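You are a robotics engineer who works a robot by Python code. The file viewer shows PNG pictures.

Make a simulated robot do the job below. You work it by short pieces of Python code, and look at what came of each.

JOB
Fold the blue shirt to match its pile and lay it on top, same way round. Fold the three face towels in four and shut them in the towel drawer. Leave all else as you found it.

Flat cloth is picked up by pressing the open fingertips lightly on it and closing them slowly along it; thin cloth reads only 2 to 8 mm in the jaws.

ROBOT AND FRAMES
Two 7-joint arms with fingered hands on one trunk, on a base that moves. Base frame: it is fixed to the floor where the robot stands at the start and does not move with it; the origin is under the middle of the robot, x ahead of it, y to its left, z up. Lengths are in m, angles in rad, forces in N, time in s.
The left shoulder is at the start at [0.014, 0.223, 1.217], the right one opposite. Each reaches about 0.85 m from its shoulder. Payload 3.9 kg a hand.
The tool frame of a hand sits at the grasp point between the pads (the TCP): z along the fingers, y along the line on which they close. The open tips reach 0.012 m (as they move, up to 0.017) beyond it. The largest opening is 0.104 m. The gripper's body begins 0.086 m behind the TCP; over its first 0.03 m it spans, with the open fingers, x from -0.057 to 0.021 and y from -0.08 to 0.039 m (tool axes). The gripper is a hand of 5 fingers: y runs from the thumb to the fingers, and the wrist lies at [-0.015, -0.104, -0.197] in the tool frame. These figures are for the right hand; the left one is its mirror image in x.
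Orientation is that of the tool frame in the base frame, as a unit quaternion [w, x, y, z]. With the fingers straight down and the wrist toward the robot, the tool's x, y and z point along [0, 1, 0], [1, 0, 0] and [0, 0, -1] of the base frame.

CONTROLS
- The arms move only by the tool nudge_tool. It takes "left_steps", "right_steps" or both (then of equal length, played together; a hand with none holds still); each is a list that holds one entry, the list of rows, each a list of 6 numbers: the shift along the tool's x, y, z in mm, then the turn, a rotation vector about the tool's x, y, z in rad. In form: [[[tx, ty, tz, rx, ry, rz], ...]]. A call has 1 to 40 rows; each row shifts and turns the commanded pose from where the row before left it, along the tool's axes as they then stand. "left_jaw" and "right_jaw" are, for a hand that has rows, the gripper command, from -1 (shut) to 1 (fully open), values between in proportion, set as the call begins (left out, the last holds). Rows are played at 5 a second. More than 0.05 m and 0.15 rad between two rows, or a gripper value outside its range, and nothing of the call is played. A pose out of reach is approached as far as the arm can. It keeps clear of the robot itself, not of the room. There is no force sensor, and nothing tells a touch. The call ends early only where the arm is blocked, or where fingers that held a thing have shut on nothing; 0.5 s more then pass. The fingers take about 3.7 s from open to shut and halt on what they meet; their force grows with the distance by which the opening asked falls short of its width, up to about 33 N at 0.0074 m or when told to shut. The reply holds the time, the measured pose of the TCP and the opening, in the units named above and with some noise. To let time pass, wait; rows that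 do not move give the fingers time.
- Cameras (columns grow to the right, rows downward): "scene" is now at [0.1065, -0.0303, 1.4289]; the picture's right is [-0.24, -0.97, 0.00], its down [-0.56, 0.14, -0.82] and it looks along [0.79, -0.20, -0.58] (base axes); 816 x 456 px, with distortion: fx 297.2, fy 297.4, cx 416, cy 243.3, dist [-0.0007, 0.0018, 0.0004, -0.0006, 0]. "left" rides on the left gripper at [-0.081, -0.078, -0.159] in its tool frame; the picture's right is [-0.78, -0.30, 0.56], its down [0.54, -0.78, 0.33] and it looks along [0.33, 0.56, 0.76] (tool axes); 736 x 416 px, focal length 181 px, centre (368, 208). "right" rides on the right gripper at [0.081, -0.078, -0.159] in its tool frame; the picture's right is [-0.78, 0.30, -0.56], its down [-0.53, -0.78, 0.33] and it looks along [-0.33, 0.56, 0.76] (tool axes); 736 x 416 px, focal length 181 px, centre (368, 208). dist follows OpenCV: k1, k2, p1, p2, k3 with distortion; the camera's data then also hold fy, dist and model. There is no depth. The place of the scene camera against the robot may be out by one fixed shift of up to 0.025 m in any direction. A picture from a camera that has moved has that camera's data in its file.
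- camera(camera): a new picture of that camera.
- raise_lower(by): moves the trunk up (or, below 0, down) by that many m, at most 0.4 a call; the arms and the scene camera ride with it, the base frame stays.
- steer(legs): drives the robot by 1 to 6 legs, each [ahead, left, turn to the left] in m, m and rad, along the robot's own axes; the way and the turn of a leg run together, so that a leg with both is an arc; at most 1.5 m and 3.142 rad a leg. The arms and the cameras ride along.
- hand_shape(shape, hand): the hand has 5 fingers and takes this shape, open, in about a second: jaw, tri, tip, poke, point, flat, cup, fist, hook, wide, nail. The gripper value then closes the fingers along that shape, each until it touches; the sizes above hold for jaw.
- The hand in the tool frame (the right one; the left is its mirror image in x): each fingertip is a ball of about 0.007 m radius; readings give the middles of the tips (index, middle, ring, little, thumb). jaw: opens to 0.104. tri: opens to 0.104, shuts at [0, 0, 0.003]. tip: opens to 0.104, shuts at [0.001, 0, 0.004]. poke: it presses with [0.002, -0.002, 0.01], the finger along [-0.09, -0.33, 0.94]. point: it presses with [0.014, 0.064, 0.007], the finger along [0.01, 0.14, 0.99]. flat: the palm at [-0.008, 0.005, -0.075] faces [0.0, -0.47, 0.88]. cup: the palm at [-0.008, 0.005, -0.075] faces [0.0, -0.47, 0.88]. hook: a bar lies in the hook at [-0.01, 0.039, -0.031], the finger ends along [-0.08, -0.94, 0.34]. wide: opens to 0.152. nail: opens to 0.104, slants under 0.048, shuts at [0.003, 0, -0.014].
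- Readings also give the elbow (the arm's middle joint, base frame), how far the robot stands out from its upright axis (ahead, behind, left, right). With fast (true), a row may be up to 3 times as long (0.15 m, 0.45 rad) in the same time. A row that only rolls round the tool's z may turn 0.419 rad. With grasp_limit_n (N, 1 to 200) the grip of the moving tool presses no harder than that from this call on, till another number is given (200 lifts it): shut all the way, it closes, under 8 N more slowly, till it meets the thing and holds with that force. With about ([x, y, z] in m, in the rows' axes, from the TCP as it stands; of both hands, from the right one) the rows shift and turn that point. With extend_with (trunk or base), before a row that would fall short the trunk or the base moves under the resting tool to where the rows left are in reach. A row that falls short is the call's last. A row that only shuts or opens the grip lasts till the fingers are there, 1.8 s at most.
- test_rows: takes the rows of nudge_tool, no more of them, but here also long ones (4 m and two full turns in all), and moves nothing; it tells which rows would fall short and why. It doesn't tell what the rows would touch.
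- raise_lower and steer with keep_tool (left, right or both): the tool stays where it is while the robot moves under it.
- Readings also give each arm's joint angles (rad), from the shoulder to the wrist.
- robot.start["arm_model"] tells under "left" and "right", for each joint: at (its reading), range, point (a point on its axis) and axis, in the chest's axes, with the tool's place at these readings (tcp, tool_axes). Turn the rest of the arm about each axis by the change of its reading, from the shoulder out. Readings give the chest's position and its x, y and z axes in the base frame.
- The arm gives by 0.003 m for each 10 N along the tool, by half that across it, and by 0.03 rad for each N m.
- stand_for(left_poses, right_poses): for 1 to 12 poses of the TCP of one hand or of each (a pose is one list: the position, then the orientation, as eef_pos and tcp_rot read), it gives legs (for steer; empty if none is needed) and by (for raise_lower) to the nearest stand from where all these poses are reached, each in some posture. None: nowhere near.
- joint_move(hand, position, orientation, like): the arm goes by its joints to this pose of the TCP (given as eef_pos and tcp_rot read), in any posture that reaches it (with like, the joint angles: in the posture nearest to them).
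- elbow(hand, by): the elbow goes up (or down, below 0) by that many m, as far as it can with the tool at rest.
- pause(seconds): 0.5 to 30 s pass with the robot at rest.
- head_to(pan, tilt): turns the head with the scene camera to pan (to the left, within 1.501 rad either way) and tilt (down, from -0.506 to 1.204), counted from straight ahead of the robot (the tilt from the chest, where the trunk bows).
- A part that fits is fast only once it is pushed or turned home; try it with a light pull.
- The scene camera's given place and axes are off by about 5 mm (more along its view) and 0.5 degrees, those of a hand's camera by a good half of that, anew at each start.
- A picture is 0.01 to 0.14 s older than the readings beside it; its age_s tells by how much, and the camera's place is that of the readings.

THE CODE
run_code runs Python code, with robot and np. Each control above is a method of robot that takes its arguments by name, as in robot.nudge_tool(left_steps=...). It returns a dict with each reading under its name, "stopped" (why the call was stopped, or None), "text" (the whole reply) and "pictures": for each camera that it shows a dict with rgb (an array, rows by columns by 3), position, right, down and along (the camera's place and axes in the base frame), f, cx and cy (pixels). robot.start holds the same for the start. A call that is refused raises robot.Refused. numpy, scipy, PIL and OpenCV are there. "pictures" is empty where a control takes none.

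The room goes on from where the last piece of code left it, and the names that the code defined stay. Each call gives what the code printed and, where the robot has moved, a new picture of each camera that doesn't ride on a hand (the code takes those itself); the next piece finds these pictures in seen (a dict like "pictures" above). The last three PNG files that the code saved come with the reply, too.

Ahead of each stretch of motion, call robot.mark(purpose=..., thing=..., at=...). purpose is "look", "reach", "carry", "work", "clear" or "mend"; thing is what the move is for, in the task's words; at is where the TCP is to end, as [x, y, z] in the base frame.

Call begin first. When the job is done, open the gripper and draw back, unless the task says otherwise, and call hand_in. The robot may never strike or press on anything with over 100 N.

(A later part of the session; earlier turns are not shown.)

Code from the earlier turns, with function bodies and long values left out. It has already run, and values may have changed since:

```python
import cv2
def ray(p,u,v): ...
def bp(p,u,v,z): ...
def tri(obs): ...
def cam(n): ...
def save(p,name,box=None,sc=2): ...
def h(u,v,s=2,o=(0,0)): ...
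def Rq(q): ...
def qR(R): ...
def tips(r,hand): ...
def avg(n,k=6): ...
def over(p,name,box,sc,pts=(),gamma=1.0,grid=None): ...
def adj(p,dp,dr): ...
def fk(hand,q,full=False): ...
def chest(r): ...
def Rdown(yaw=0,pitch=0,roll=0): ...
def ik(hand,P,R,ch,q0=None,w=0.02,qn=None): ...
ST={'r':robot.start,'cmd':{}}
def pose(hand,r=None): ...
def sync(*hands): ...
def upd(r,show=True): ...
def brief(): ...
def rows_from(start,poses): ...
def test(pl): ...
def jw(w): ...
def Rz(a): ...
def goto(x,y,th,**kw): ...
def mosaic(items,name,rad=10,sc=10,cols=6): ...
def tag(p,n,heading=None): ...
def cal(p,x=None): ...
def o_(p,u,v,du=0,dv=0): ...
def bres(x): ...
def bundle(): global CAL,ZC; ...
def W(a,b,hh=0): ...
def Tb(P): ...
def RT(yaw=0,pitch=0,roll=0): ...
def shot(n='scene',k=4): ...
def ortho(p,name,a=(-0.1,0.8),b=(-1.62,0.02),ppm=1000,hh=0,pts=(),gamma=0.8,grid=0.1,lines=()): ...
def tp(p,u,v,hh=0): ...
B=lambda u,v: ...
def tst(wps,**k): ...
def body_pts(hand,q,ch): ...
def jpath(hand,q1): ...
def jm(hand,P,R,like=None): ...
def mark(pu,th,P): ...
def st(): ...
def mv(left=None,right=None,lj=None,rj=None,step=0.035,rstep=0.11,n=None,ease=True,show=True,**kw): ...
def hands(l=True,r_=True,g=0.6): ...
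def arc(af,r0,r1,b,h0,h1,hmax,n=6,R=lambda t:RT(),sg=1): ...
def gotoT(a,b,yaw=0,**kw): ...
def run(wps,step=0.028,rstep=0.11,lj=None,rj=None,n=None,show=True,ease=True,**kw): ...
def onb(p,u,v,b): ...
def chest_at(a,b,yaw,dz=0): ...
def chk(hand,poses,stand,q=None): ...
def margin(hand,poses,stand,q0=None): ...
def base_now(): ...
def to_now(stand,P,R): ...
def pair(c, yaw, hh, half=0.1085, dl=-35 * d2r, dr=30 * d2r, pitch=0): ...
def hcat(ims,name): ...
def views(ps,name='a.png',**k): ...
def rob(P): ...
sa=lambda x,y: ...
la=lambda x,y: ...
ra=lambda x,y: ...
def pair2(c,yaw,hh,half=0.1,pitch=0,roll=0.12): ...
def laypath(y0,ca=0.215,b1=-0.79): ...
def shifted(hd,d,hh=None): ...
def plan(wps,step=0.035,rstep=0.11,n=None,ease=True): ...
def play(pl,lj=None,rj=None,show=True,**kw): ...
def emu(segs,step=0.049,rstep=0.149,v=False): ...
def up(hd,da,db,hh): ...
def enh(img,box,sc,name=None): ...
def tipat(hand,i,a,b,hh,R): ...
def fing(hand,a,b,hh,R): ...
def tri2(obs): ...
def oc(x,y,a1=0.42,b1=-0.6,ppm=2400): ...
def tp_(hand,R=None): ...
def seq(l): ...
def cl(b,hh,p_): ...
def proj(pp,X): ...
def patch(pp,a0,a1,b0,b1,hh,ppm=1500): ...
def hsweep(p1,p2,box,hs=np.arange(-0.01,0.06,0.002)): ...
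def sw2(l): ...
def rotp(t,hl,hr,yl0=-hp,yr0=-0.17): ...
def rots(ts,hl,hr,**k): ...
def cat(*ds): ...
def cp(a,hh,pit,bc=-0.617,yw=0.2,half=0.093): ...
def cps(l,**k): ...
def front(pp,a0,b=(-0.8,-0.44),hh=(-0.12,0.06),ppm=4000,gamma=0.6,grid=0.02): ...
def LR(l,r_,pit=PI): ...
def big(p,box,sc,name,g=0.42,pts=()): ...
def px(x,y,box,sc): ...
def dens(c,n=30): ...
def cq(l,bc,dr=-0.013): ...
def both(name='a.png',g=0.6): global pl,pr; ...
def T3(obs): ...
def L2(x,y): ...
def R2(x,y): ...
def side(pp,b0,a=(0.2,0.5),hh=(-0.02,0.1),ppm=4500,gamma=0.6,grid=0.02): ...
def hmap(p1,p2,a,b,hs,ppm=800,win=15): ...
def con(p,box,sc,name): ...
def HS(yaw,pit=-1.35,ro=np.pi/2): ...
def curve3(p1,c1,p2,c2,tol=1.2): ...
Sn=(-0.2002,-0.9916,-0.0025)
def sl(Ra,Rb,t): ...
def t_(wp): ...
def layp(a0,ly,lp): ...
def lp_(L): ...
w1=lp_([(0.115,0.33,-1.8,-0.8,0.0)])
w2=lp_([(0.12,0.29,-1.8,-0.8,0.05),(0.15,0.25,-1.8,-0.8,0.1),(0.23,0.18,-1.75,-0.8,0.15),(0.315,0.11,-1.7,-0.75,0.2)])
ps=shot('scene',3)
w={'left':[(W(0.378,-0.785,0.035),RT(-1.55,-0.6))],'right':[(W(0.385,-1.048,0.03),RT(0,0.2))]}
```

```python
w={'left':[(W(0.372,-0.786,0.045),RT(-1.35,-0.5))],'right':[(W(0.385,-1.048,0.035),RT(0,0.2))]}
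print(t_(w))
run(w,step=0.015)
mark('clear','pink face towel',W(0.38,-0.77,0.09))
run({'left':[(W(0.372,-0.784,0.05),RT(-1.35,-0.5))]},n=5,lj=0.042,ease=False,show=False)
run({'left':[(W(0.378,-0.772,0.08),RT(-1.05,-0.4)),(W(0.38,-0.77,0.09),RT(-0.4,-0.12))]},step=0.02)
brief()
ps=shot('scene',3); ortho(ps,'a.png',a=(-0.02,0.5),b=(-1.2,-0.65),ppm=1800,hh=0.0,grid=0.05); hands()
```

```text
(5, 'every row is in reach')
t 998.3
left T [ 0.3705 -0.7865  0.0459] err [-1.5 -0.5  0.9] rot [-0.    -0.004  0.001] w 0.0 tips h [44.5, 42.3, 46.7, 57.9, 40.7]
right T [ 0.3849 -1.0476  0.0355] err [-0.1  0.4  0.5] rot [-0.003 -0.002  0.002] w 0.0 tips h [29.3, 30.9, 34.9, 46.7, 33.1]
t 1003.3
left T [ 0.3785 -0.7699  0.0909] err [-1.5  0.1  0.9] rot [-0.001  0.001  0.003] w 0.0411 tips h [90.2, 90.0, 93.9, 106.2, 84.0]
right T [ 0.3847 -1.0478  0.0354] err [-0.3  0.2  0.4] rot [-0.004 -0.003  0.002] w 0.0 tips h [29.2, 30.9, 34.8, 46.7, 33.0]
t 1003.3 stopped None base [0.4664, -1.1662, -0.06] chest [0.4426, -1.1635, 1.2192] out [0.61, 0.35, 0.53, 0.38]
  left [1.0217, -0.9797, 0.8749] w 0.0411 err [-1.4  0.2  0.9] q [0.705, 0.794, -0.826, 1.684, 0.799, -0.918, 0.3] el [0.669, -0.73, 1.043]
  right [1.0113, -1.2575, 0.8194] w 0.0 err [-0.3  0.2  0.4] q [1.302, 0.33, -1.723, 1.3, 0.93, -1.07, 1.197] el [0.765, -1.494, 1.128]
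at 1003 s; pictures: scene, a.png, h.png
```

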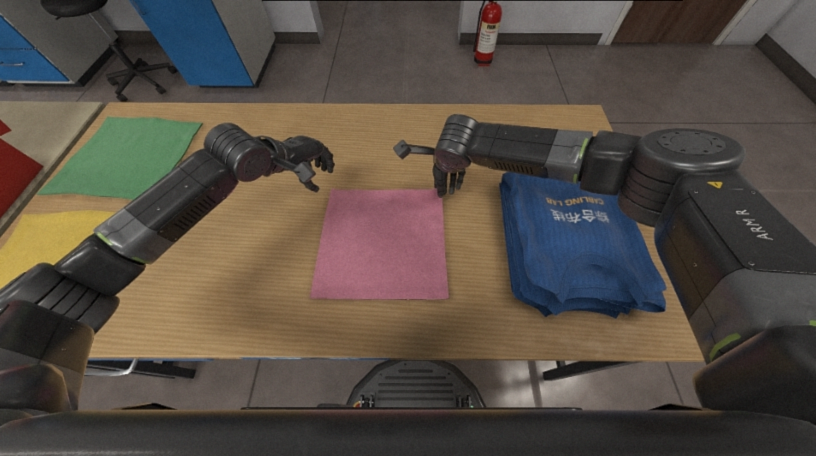

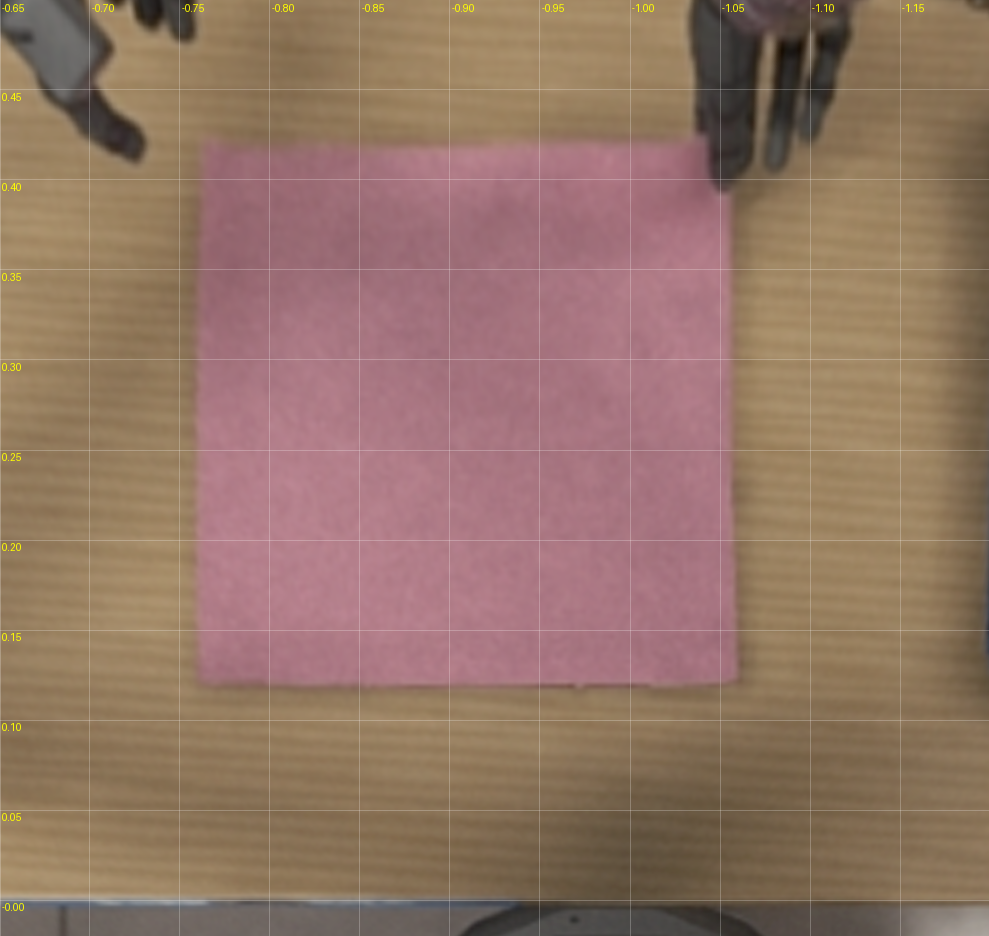

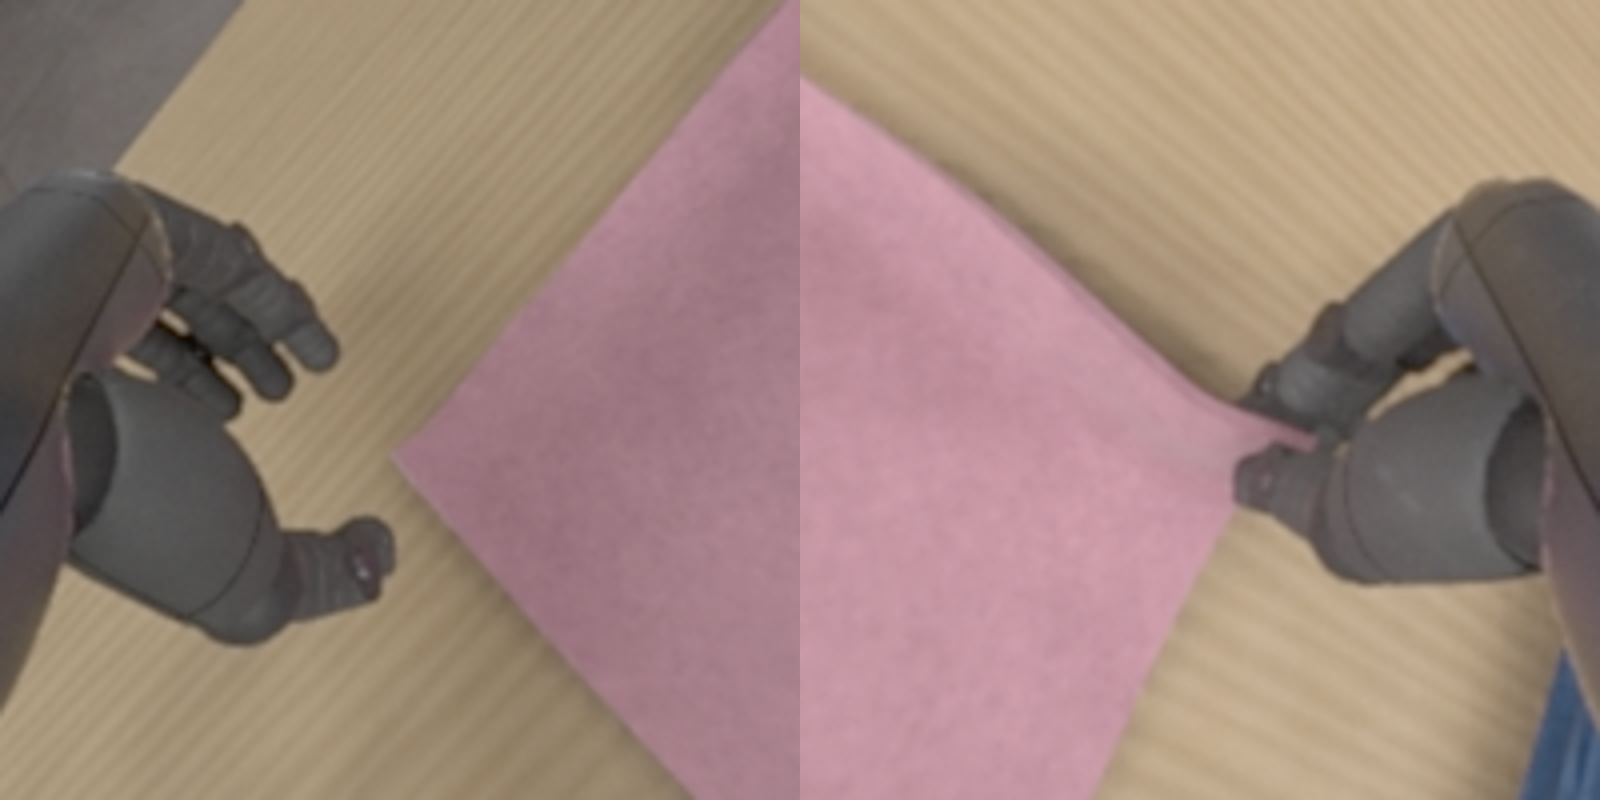

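```python
Rl=RT(0,0)
mark('reach','pink face towel',W(0.398,-0.779,0.008))
run({'left':[(W(0.394,-0.777,0.05),RT(-0.1,-0.03)),(W(0.398,-0.779,0.02),Rl),(W(0.398,-0.779,0.008),Rl)]},lj=0.026,step=0.016)
hands(r_=False)
mv(left=[(W(0.388,-0.779,0.008),Rl)],n=7,ease=False,lj=0)
mark('work','pink face towel',W(0.14,-0.91,0.025))
run({'left':[(W(0.375,-0.779,0.04),RT(0,0.05))],'right':[(W(0.385,-1.049,0.052),RT(0,0.12))]},step=0.012)
hands()
```

```text
t 1005.2
left T [ 0.3969 -0.7795  0.0108] err [-1.1 -0.5  2.8] rot [ 0.     0.    -0.003] w 0.0255 tips h [7.3, 7.2, 10.7, 22.1, 7.6]
right T [ 0.3845 -1.0484  0.0356] err [-0.5 -0.4  0.6] rot [-0.004 -0.003  0.002] w 0.0 tips h [29.4, 31.1, 35.0, 46.9, 33.2]
t 1007.1
left T [ 0.3878 -0.7799  0.0097] err [-0.2 -0.9  1.7] rot [ 0.     0.    -0.003] w 0.0 tips h [7.0, 6.8, 8.9, 22.0, 9.5]
right T [ 0.3847 -1.048   0.0354] err [-0.3  0.   0.4] rot [-0.004 -0.003  0.002] w 0.0 tips h [29.2, 30.9, 34.8, 46.7, 33.0]
t 1008.8
left T [ 0.3743 -0.7796  0.04  ] err [-0.7 -0.6 -0. ] rot [-0.002 -0.002 -0.001] w 0.0 tips h [36.8, 35.8, 38.7, 51.2, 40.9]
right T [ 0.3844 -1.0491  0.0528] err [-0.6 -0.1  0.8] rot [0.002 0.005 0.001] w 0.0 tips h [47.1, 48.4, 52.0, 64.0, 49.9]
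at 1009 s; pictures: scene, h.png
```

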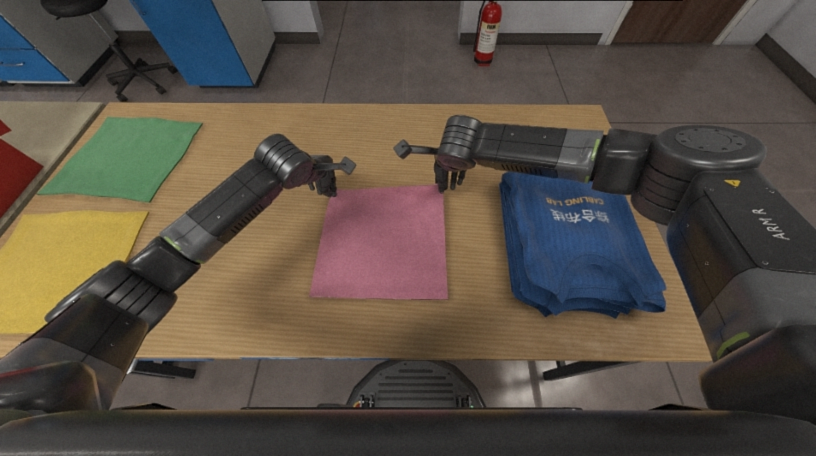

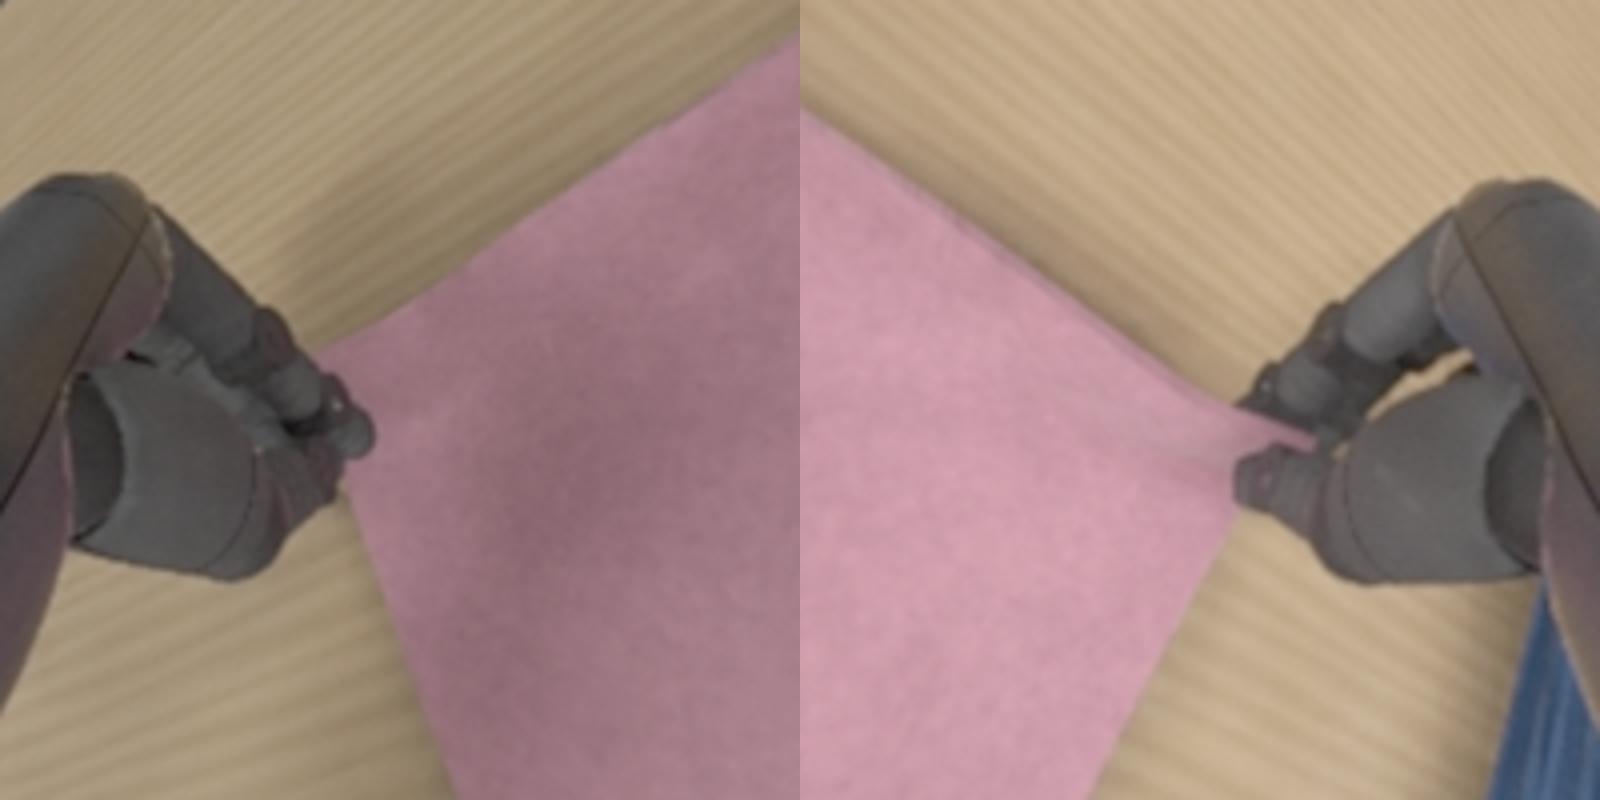

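```python
mark('mend','pink face towel',W(0.387,-0.781,0.008))
run({'left':[(W(0.386,-0.781,0.03),Rl)],'right':[(W(0.387,-1.049,0.04),RT(0,0.15))]},n=5,lj=0.046,show=False)
pl=shot('left',5); ortho(pl,'a.png',a=(0.32,0.47),b=(-0.88,-0.72),ppm=5000,hh=0.001,grid=0.02,pts=[Tb(x) for x in tips(ST['r'],'left')])
st()
```

```text
left T [ 0.3851 -0.7814  0.0305] err [-0.9 -0.4  0.5] rot [-0.004  0.002 -0.001] w 0.0468 tips h [26.6, 26.3, 30.3, 42.4, 27.7]
right T [ 0.3869 -1.0493  0.0401] err [-0.1 -0.3  0.1] rot [-0.    -0.007  0.003] w 0.0 tips h [34.3, 35.7, 39.3, 51.4, 37.3]
at 1010 s; pictures: scene, a.png
```

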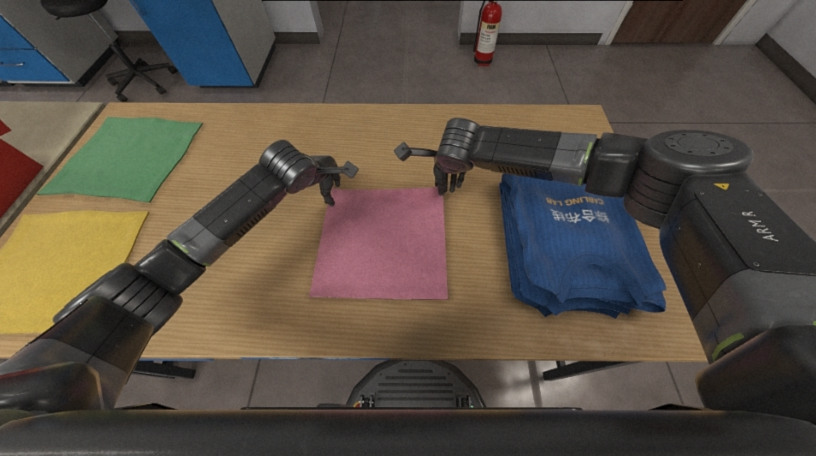

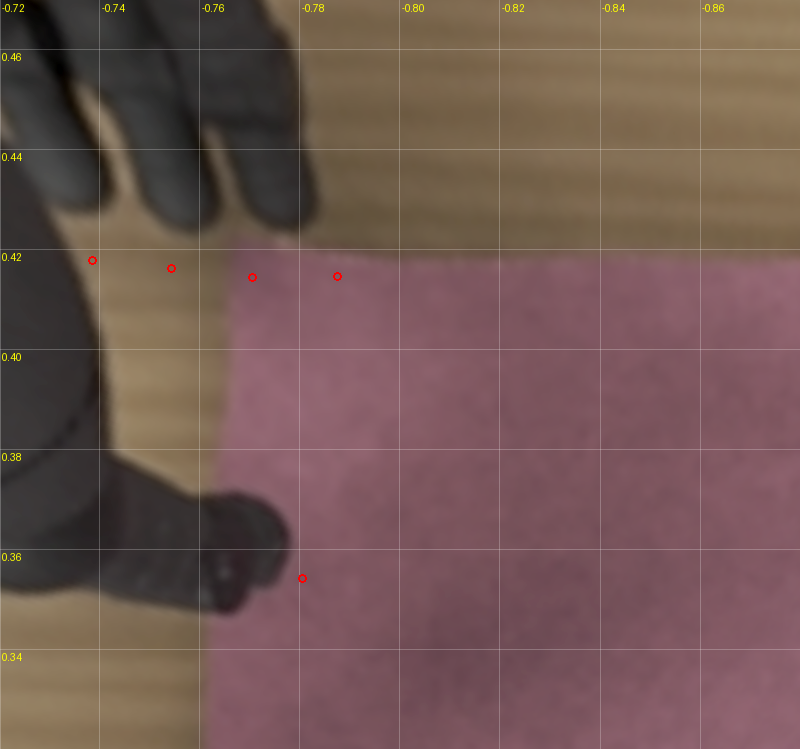

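```python
Rl=RT(0,-0.025)
mv(left=[(W(0.3845,-0.784,0.0075),Rl)],n=3)
mv(left=[(W(0.368,-0.784,0.0075),Rl)],n=10,ease=False,lj=0)
mark('work','pink face towel',W(0.14,-0.91,0.025))
run({'left':[(W(0.362,-0.784,0.035),RT(0,0.03))]},step=0.012)
hands(r_=False)
```

```text
t 1011.4
left T [ 0.3842 -0.7844  0.0105] err [-0.3 -0.4  3. ] rot [ 0.004  0.002 -0.001] w 0.0463 tips h [7.2, 8.1, 11.3, 23.5, 6.1]
right T [ 0.3865 -1.0497  0.0404] err [-0.5 -0.7  0.4] rot [-0.    -0.007  0.003] w 0.0 tips h [34.6, 36.0, 39.6, 51.7, 37.6]
t 1014.0
left T [ 0.3691 -0.7857  0.0106] err [ 1.1 -1.7  3.1] rot [-0.001 -0.005 -0.004] w 0.0 tips h [6.0, 7.6, 10.3, 23.0, 8.2]
right T [ 0.3867 -1.0496  0.0402] err [-0.3 -0.6  0.2] rot [-0.    -0.007 -0.   ] w 0.0 tips h [34.4, 35.8, 39.4, 51.5, 37.4]
t 1015.4
left T [ 0.3616 -0.7847  0.0346] err [-0.4 -0.7 -0.4] rot [-0.005 -0.003 -0.001] w 0.0 tips h [29.8, 29.9, 34.2, 46.8, 32.6]
right T [ 0.387  -1.0493  0.0401] err [-0.  -0.3  0.1] rot [-0.002 -0.006  0.   ] w 0.0 tips h [34.3, 35.7, 39.4, 51.4, 37.3]
at 1015 s; pictures: scene, h.png
```

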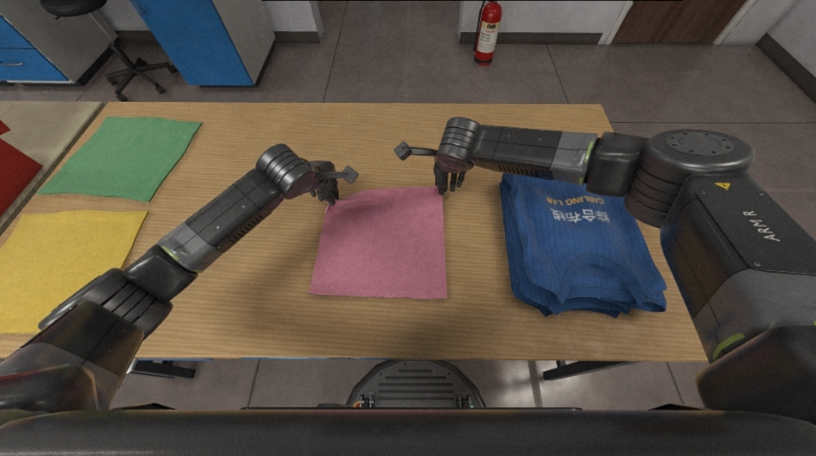

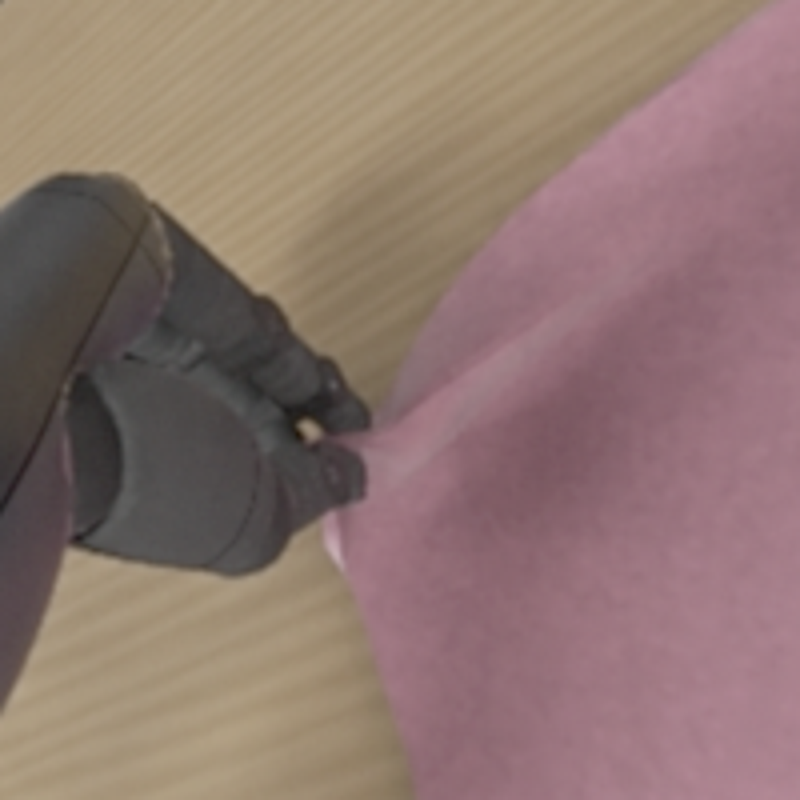

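```python
def mask(raw,col):
    R,G,B=[raw[...,i].astype(float) for i in range(3)]
    if col=='pink': return (B>G*0.97)&(R>G*1.15)
    if col=='green': return (G>R*1.05)&(G>B*1.05)
    if col=='yellow': return (B<G*0.48)&(G>R*0.80)
def edges(p,col,a,b,hh=0.001,ppm=2000):
    raw=ortho(p,None,a=a,b=b,ppm=ppm,hh=hh); m=mask(cv2.GaussianBlur(raw,(0,0),1.5),col).astype(np.uint8)
    n,lab,stt,_=cv2.connectedComponentsWithStats(m); k=1+np.argmax(stt[1:,4]); m=lab==k
    ys,xs=np.nonzero(m); A=lambda y:round(a[1]-y/ppm,4); B=lambda x:round(b[1]-x/ppm,4)
    for x in np.linspace(xs.min()+0.015*ppm,xs.max()-0.015*ppm,5).astype(int):
        y=np.nonzero(m[:,x])[0]; print(' b',B(x),'near',A(y.max()+1),'far',A(y.min()))
    for y in np.linspace(ys.min()+0.015*ppm,ys.max()-0.015*ppm,4).astype(int):
        x=np.nonzero(m[y])[0]; print(' a',A(y),'left',B(x.min()),'right',B(x.max()+1))
ps=shot('scene',4); edges(ps,'pink',(0.02,0.5),(-1.15,-0.68))
Sn=(-0.1646,-0.989,0)
Lw=[(0.338,0.066,-0.02),(0.278,0.083,-0.15),(0.215,0.062,-0.3),(0.19,0.04,-0.38)]
Rw=[(0.352,0.093,0.08),(0.272,0.115,-0.1),(0.19,0.083,-0.3),(0.152,0.048,-0.38)]
wp={'left':[(W(a,-0.783,hh),RT(0,p)) for a,hh,p in Lw],'right':[(W(a,-1.049,hh),RT(0,p)) for a,hh,p in Rw]}
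run(wp,step=0.018)
ps=shot('scene',4); ortho(ps,'a.png',a=(0.02,0.4),b=(-1.15,-0.68),ppm=2400,hh=0.001,grid=0.02); both('b.png',0.8)
```

```text
b -0.7725 near 0.1295 far 0.397
 b -0.8395 near 0.1265 far 0.4085
 b -0.907 near 0.124 far 0.419
 b -0.974 near 0.1225 far 0.424
 b -1.0415 near 0.1215 far 0.431
 a 0.4265 left -1.0335 right -1.0535
 a 0.33 left -0.762 right -1.0555
 a 0.2335 left -0.7605 right -1.055
 a 0.1365 left -0.758 right -1.0555
t 1020.3
left T [ 0.1892 -0.7833  0.0394] err [-0.8 -0.3 -0.6] rot [-0.003 -0.001  0.001] w 0.0 tips h [36.7, 35.4, 38.7, 51.0, 33.7]
right T [ 0.1524 -1.0489  0.0484] err [0.4 0.1 0.4] rot [-0.    -0.005  0.   ] w 0.0 tips h [46.7, 46.0, 47.2, 59.4, 44.2]
at 1021 s; pictures: scene, a.png, b.png
```

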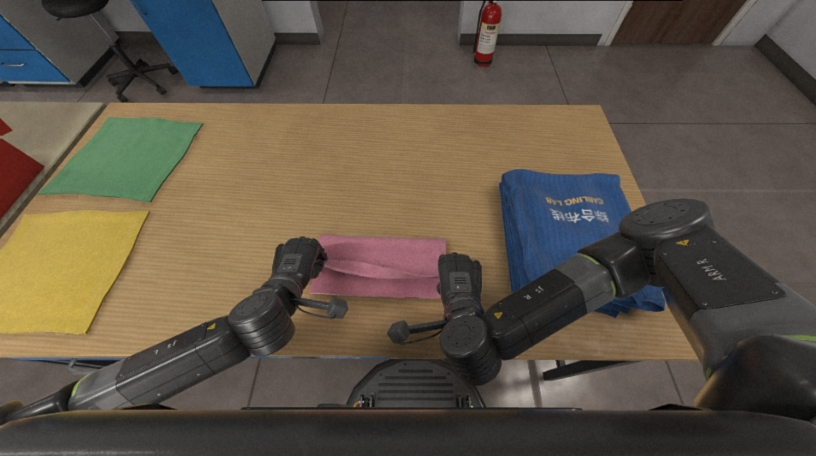

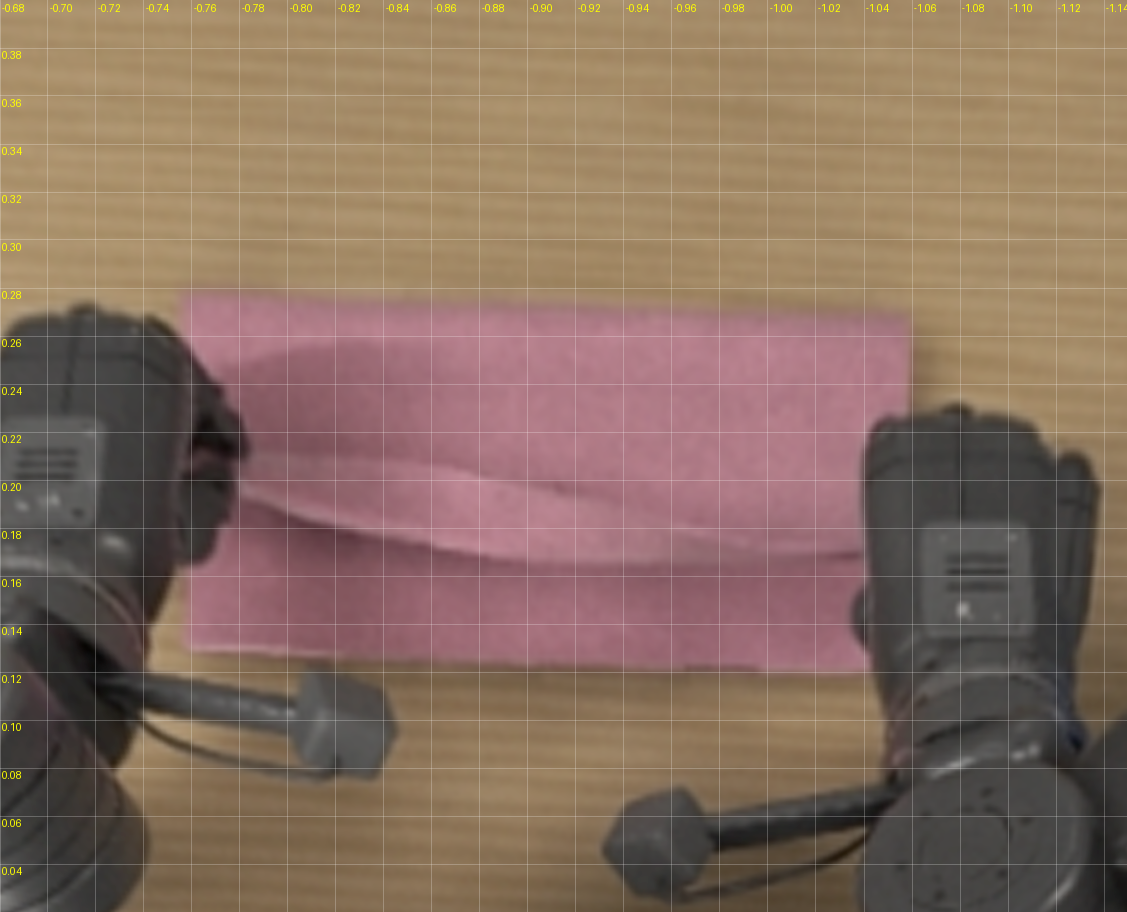

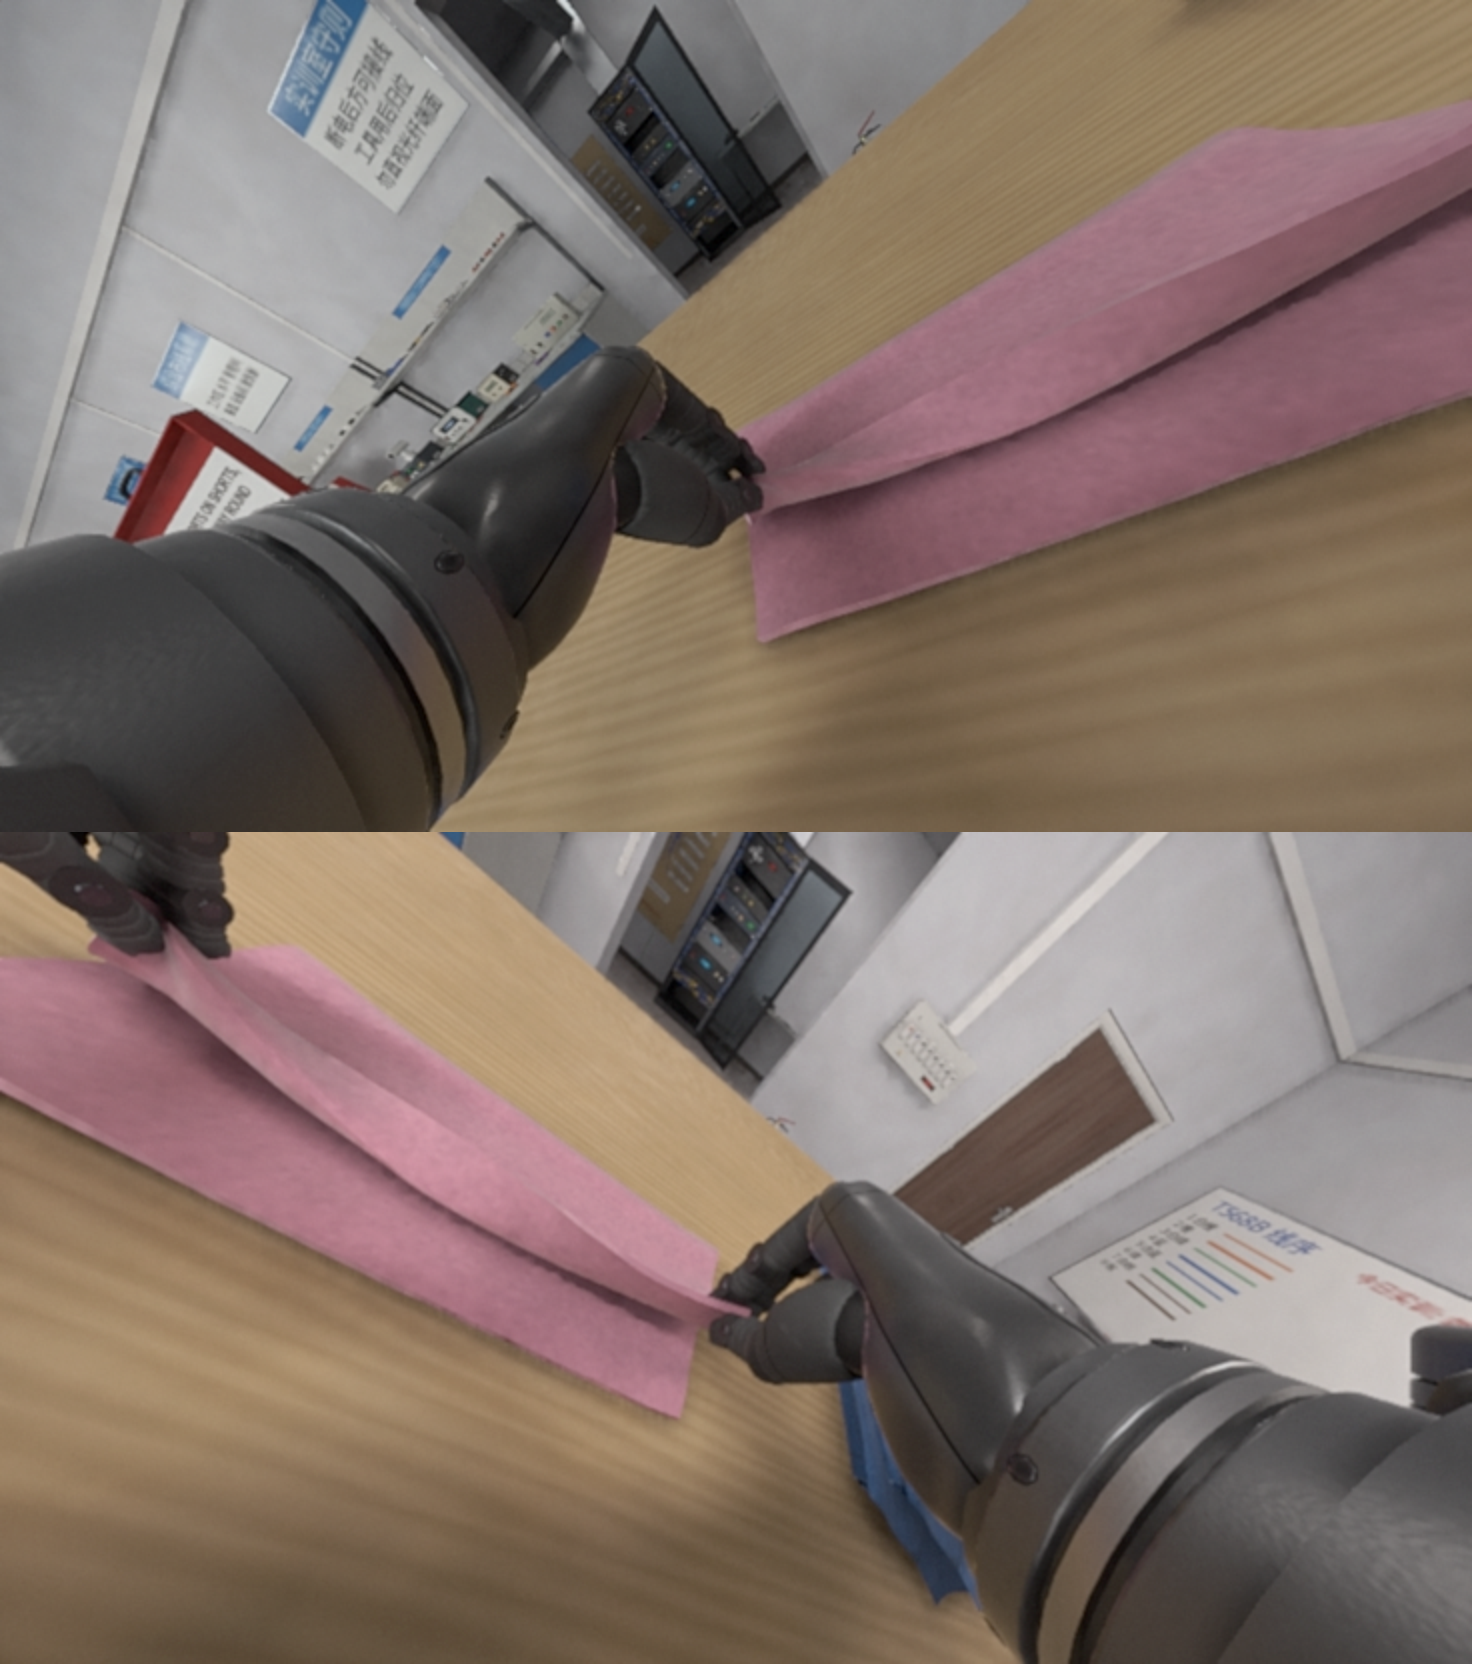

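```python
run({'left':[(W(0.177,-0.782,0.03),RT(0,-0.4))],'right':[(W(0.133,-1.049,0.025),RT(0,-0.42))]},step=0.008,show=False)
mark('clear','pink face towel',W(0.16,-0.76,0.09))
run({'left':[(W(0.160,-0.782,0.036),RT(0,-0.4))]},n=5,lj=0.044,ease=False,show=False)
run({'left':[(W(0.15,-0.778,0.06),RT(0,-0.35)),(W(0.155,-0.765,0.10),RT(-0.1,-0.2))]},step=0.015)
ps=shot('scene',4); ortho(ps,'a.png',a=(0.02,0.4),b=(-1.15,-0.68),ppm=2400,hh=0.001,grid=0.02); both('b.png',0.8)
```

```text
t 1025.7
left T [ 0.1549 -0.7646  0.0992] err [-0.1  0.4 -0.8] rot [-0.003 -0.    -0.   ] w 0.0455 tips h [101.1, 102.2, 104.7, 116.7, 90.6]
right T [ 0.1328 -1.0488  0.0251] err [-0.2  0.2  0.1] rot [ 0.001  0.001 -0.001] w 0.0 tips h [23.7, 22.8, 23.9, 35.9, 20.8]
at 1026 s; pictures: scene, a.png, b.png
```

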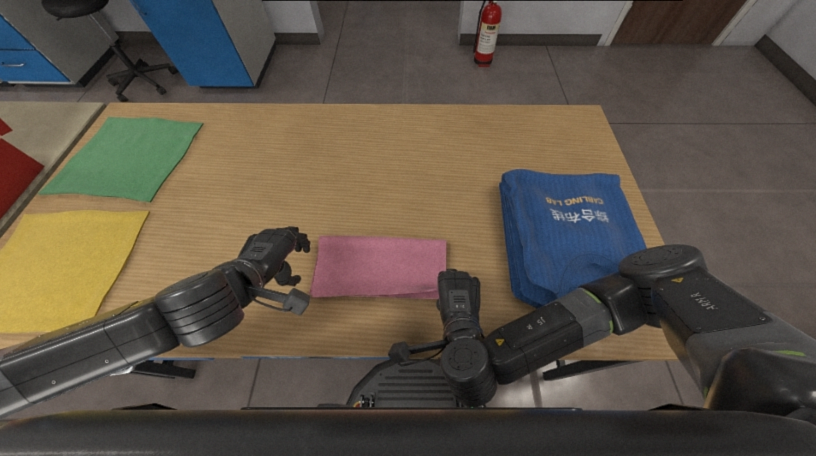

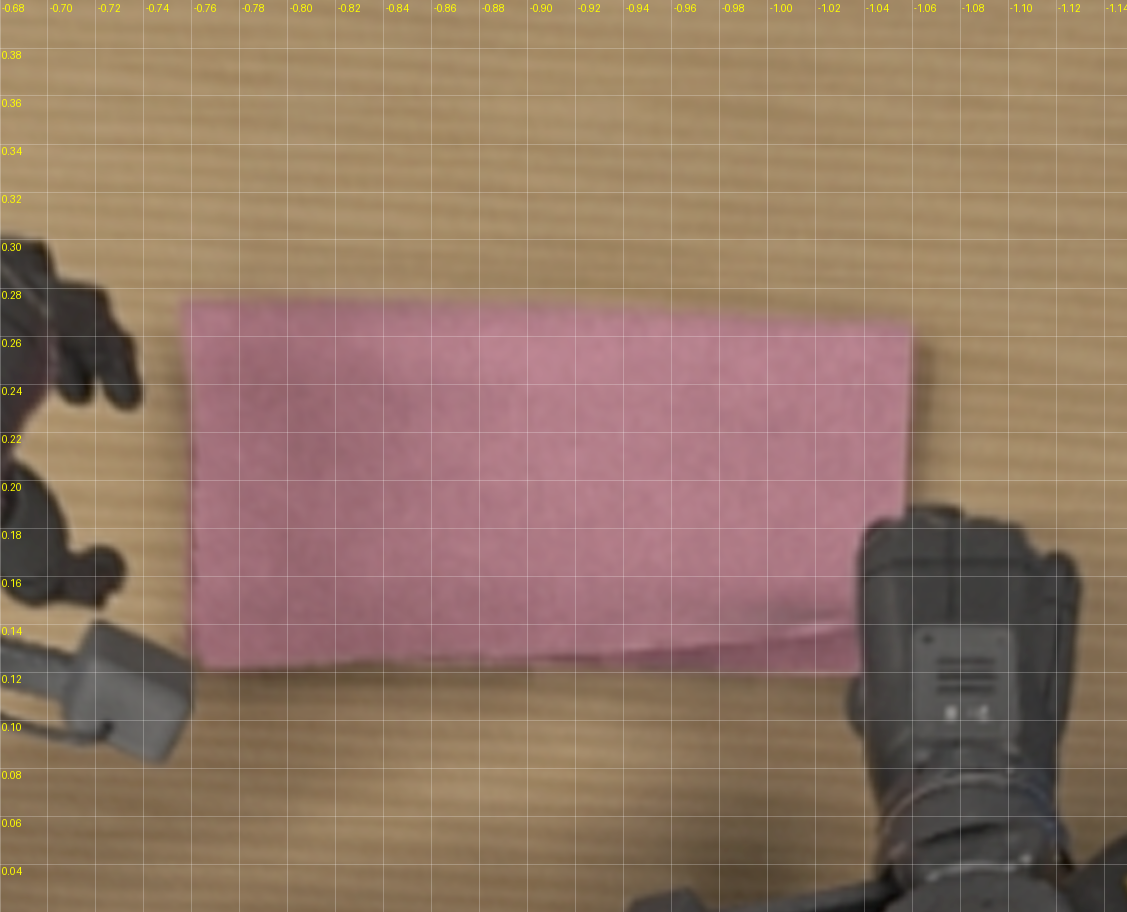

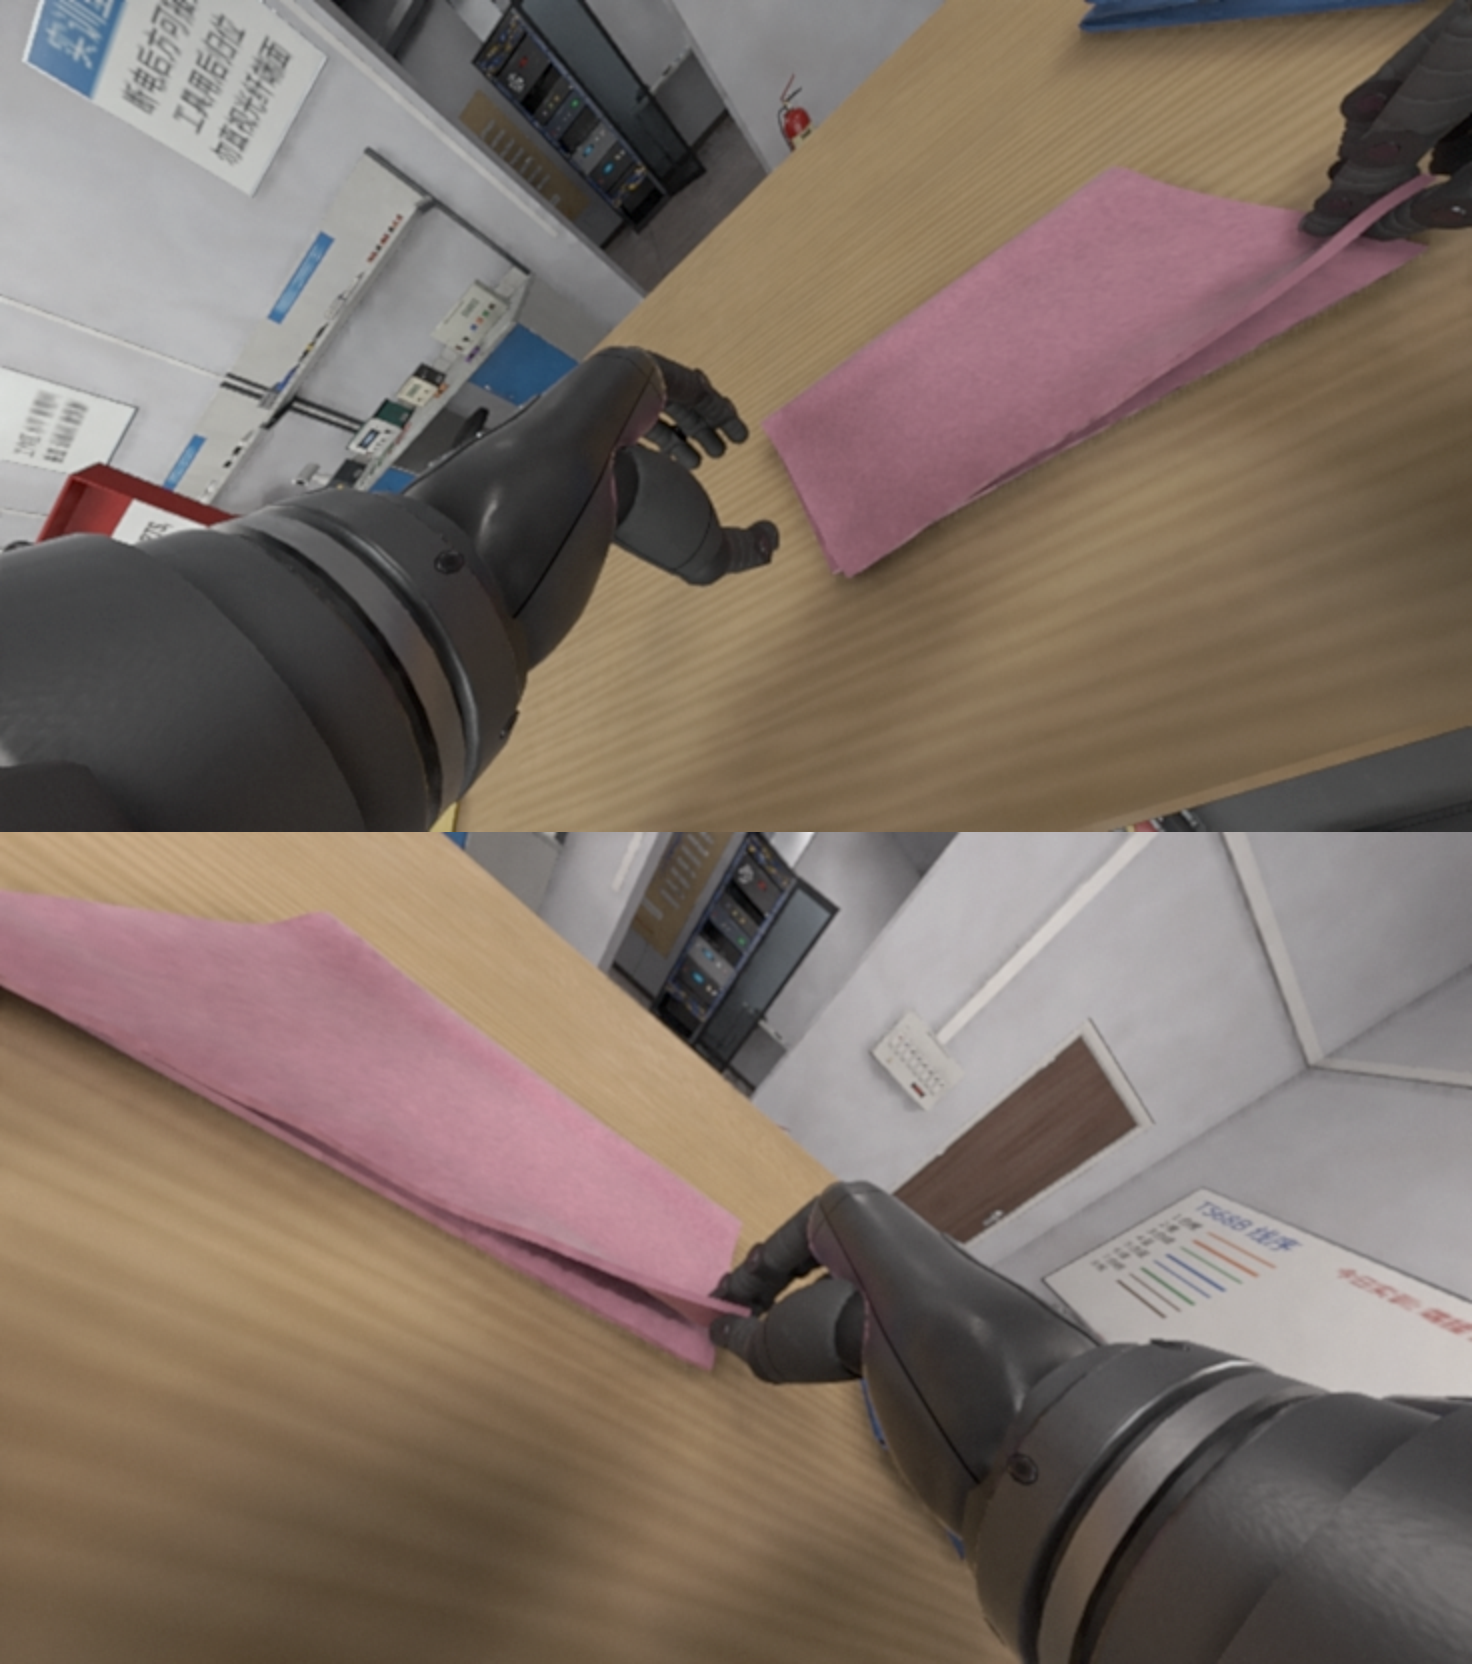

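```python
mark('clear','pink face towel',W(0.2,-1.24,0.17))
run({'right':[(W(0.121,-1.049,0.03),RT(0,-0.42))]},n=4,rj=0.036,ease=False,show=False)
mark('reach','pink face towel',W(0.2,-0.7945,0.0105))
Rl=RT(-np.pi/2,-0.025)
wp={'right':[(W(0.115,-1.06,0.07),RT(0,-0.35)),(W(0.15,-1.13,0.15),RT(0,-0.25)),(W(0.20,-1.24,0.17),RT(0,-0.15))],
    'left':[(W(0.17,-0.77,0.09),RT(-0.6,-0.12)),(W(0.19,-0.785,0.065),RT(-1.15,-0.06)),(W(0.20,-0.7945,0.035),Rl)]}
run(wp,lj=0.046)
ps=shot('scene',4); edges(ps,'pink',(0.02,0.4),(-1.15,-0.68),hh=0.004)
pl=shot('left',4); ortho(pl,'a.png',a=(0.08,0.32),b=(-1.08,-0.72),ppm=3500,hh=0.004,grid=0.02,pts=[Tb(x) for x in tips(ST['r'],'left')])
```

```text
NOT RUN: right hand would fall short: row 8, 9, 10, 11, 12, 13, 14, 15 (row 8: joint 4 at its end (1 is at the shoulder); short by 0.007 m and 0.0 rad; another posture of the arm reaches the last pose; with extend_with the robot looks for a place from which the rows are in reach)
Traceback (most recent call last):
  File "code198", line 7, in <module>
    run(wp,lj=0.046)
    ~~~^^^^^^^^^^^^^
  File "code29", line 6, in run
    print('NOT RUN:',' | '.join(l for l in rr['text'].split('\n') if 'fingertips at' not in l)); raise RuntimeError('out of reach')
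                                                                                                 ^^^^^^^^^^^^^^^^^^^^^^^^^^^^^^^^^^
RuntimeError: out of reach
at 1027 s; pictures: scene
```

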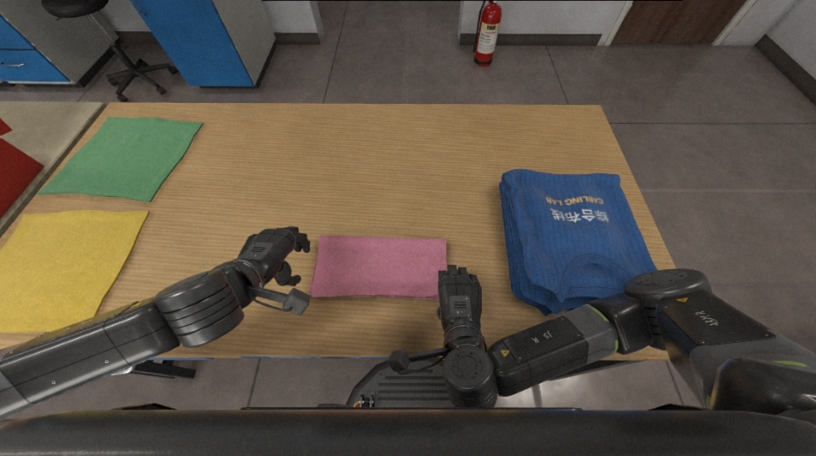

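```python
wp={'right':[(W(0.135,-1.065,0.065),RT(0,-0.25)),(W(0.21,-1.13,0.135),RT(0,-0.15)),(W(0.27,-1.24,0.16),RT(0,-0.15))],
    'left':[(W(0.17,-0.77,0.09),RT(-0.6,-0.12)),(W(0.19,-0.785,0.065),RT(-1.15,-0.06)),(W(0.20,-0.7945,0.035),Rl)]}
run(wp,lj=0.046)
ps=shot('scene',4); edges(ps,'pink',(0.02,0.4),(-1.15,-0.68),hh=0.004)
pl=shot('left',4); ortho(pl,'a.png',a=(0.08,0.32),b=(-1.08,-0.72),ppm=3500,hh=0.004,grid=0.02,pts=[Tb(x) for x in tips(ST['r'],'left')])
```

```text
t 1031.3
left T [ 0.1997 -0.7948  0.0341] err [-0.3 -0.3 -0.9] rot [ 0.003 -0.001  0.002] w 0.0465 tips h [30.1, 31.9, 34.9, 46.5, 30.5]
right T [ 0.2696 -1.2404  0.1597] err [-0.4 -0.4 -0.3] rot [-0.    -0.007  0.001] w 0.0361 tips h [159.1, 159.6, 163.1, 176.0, 153.1]
 b -0.7715 near 0.121 far 0.2395
 b -0.8395 near 0.124 far 0.271
 b -0.9075 near 0.123 far 0.268
 b -0.9755 near 0.1195 far 0.267
 b -1.044 near 0.116 far 0.2655
 a 0.257 left -0.8305 right -1.0595
 a 0.215 left -0.7585 right -1.0575
 a 0.173 left -0.7605 right -1.058
 a 0.131 left -0.76 right -1.058
at 1031 s; pictures: scene, a.png
```

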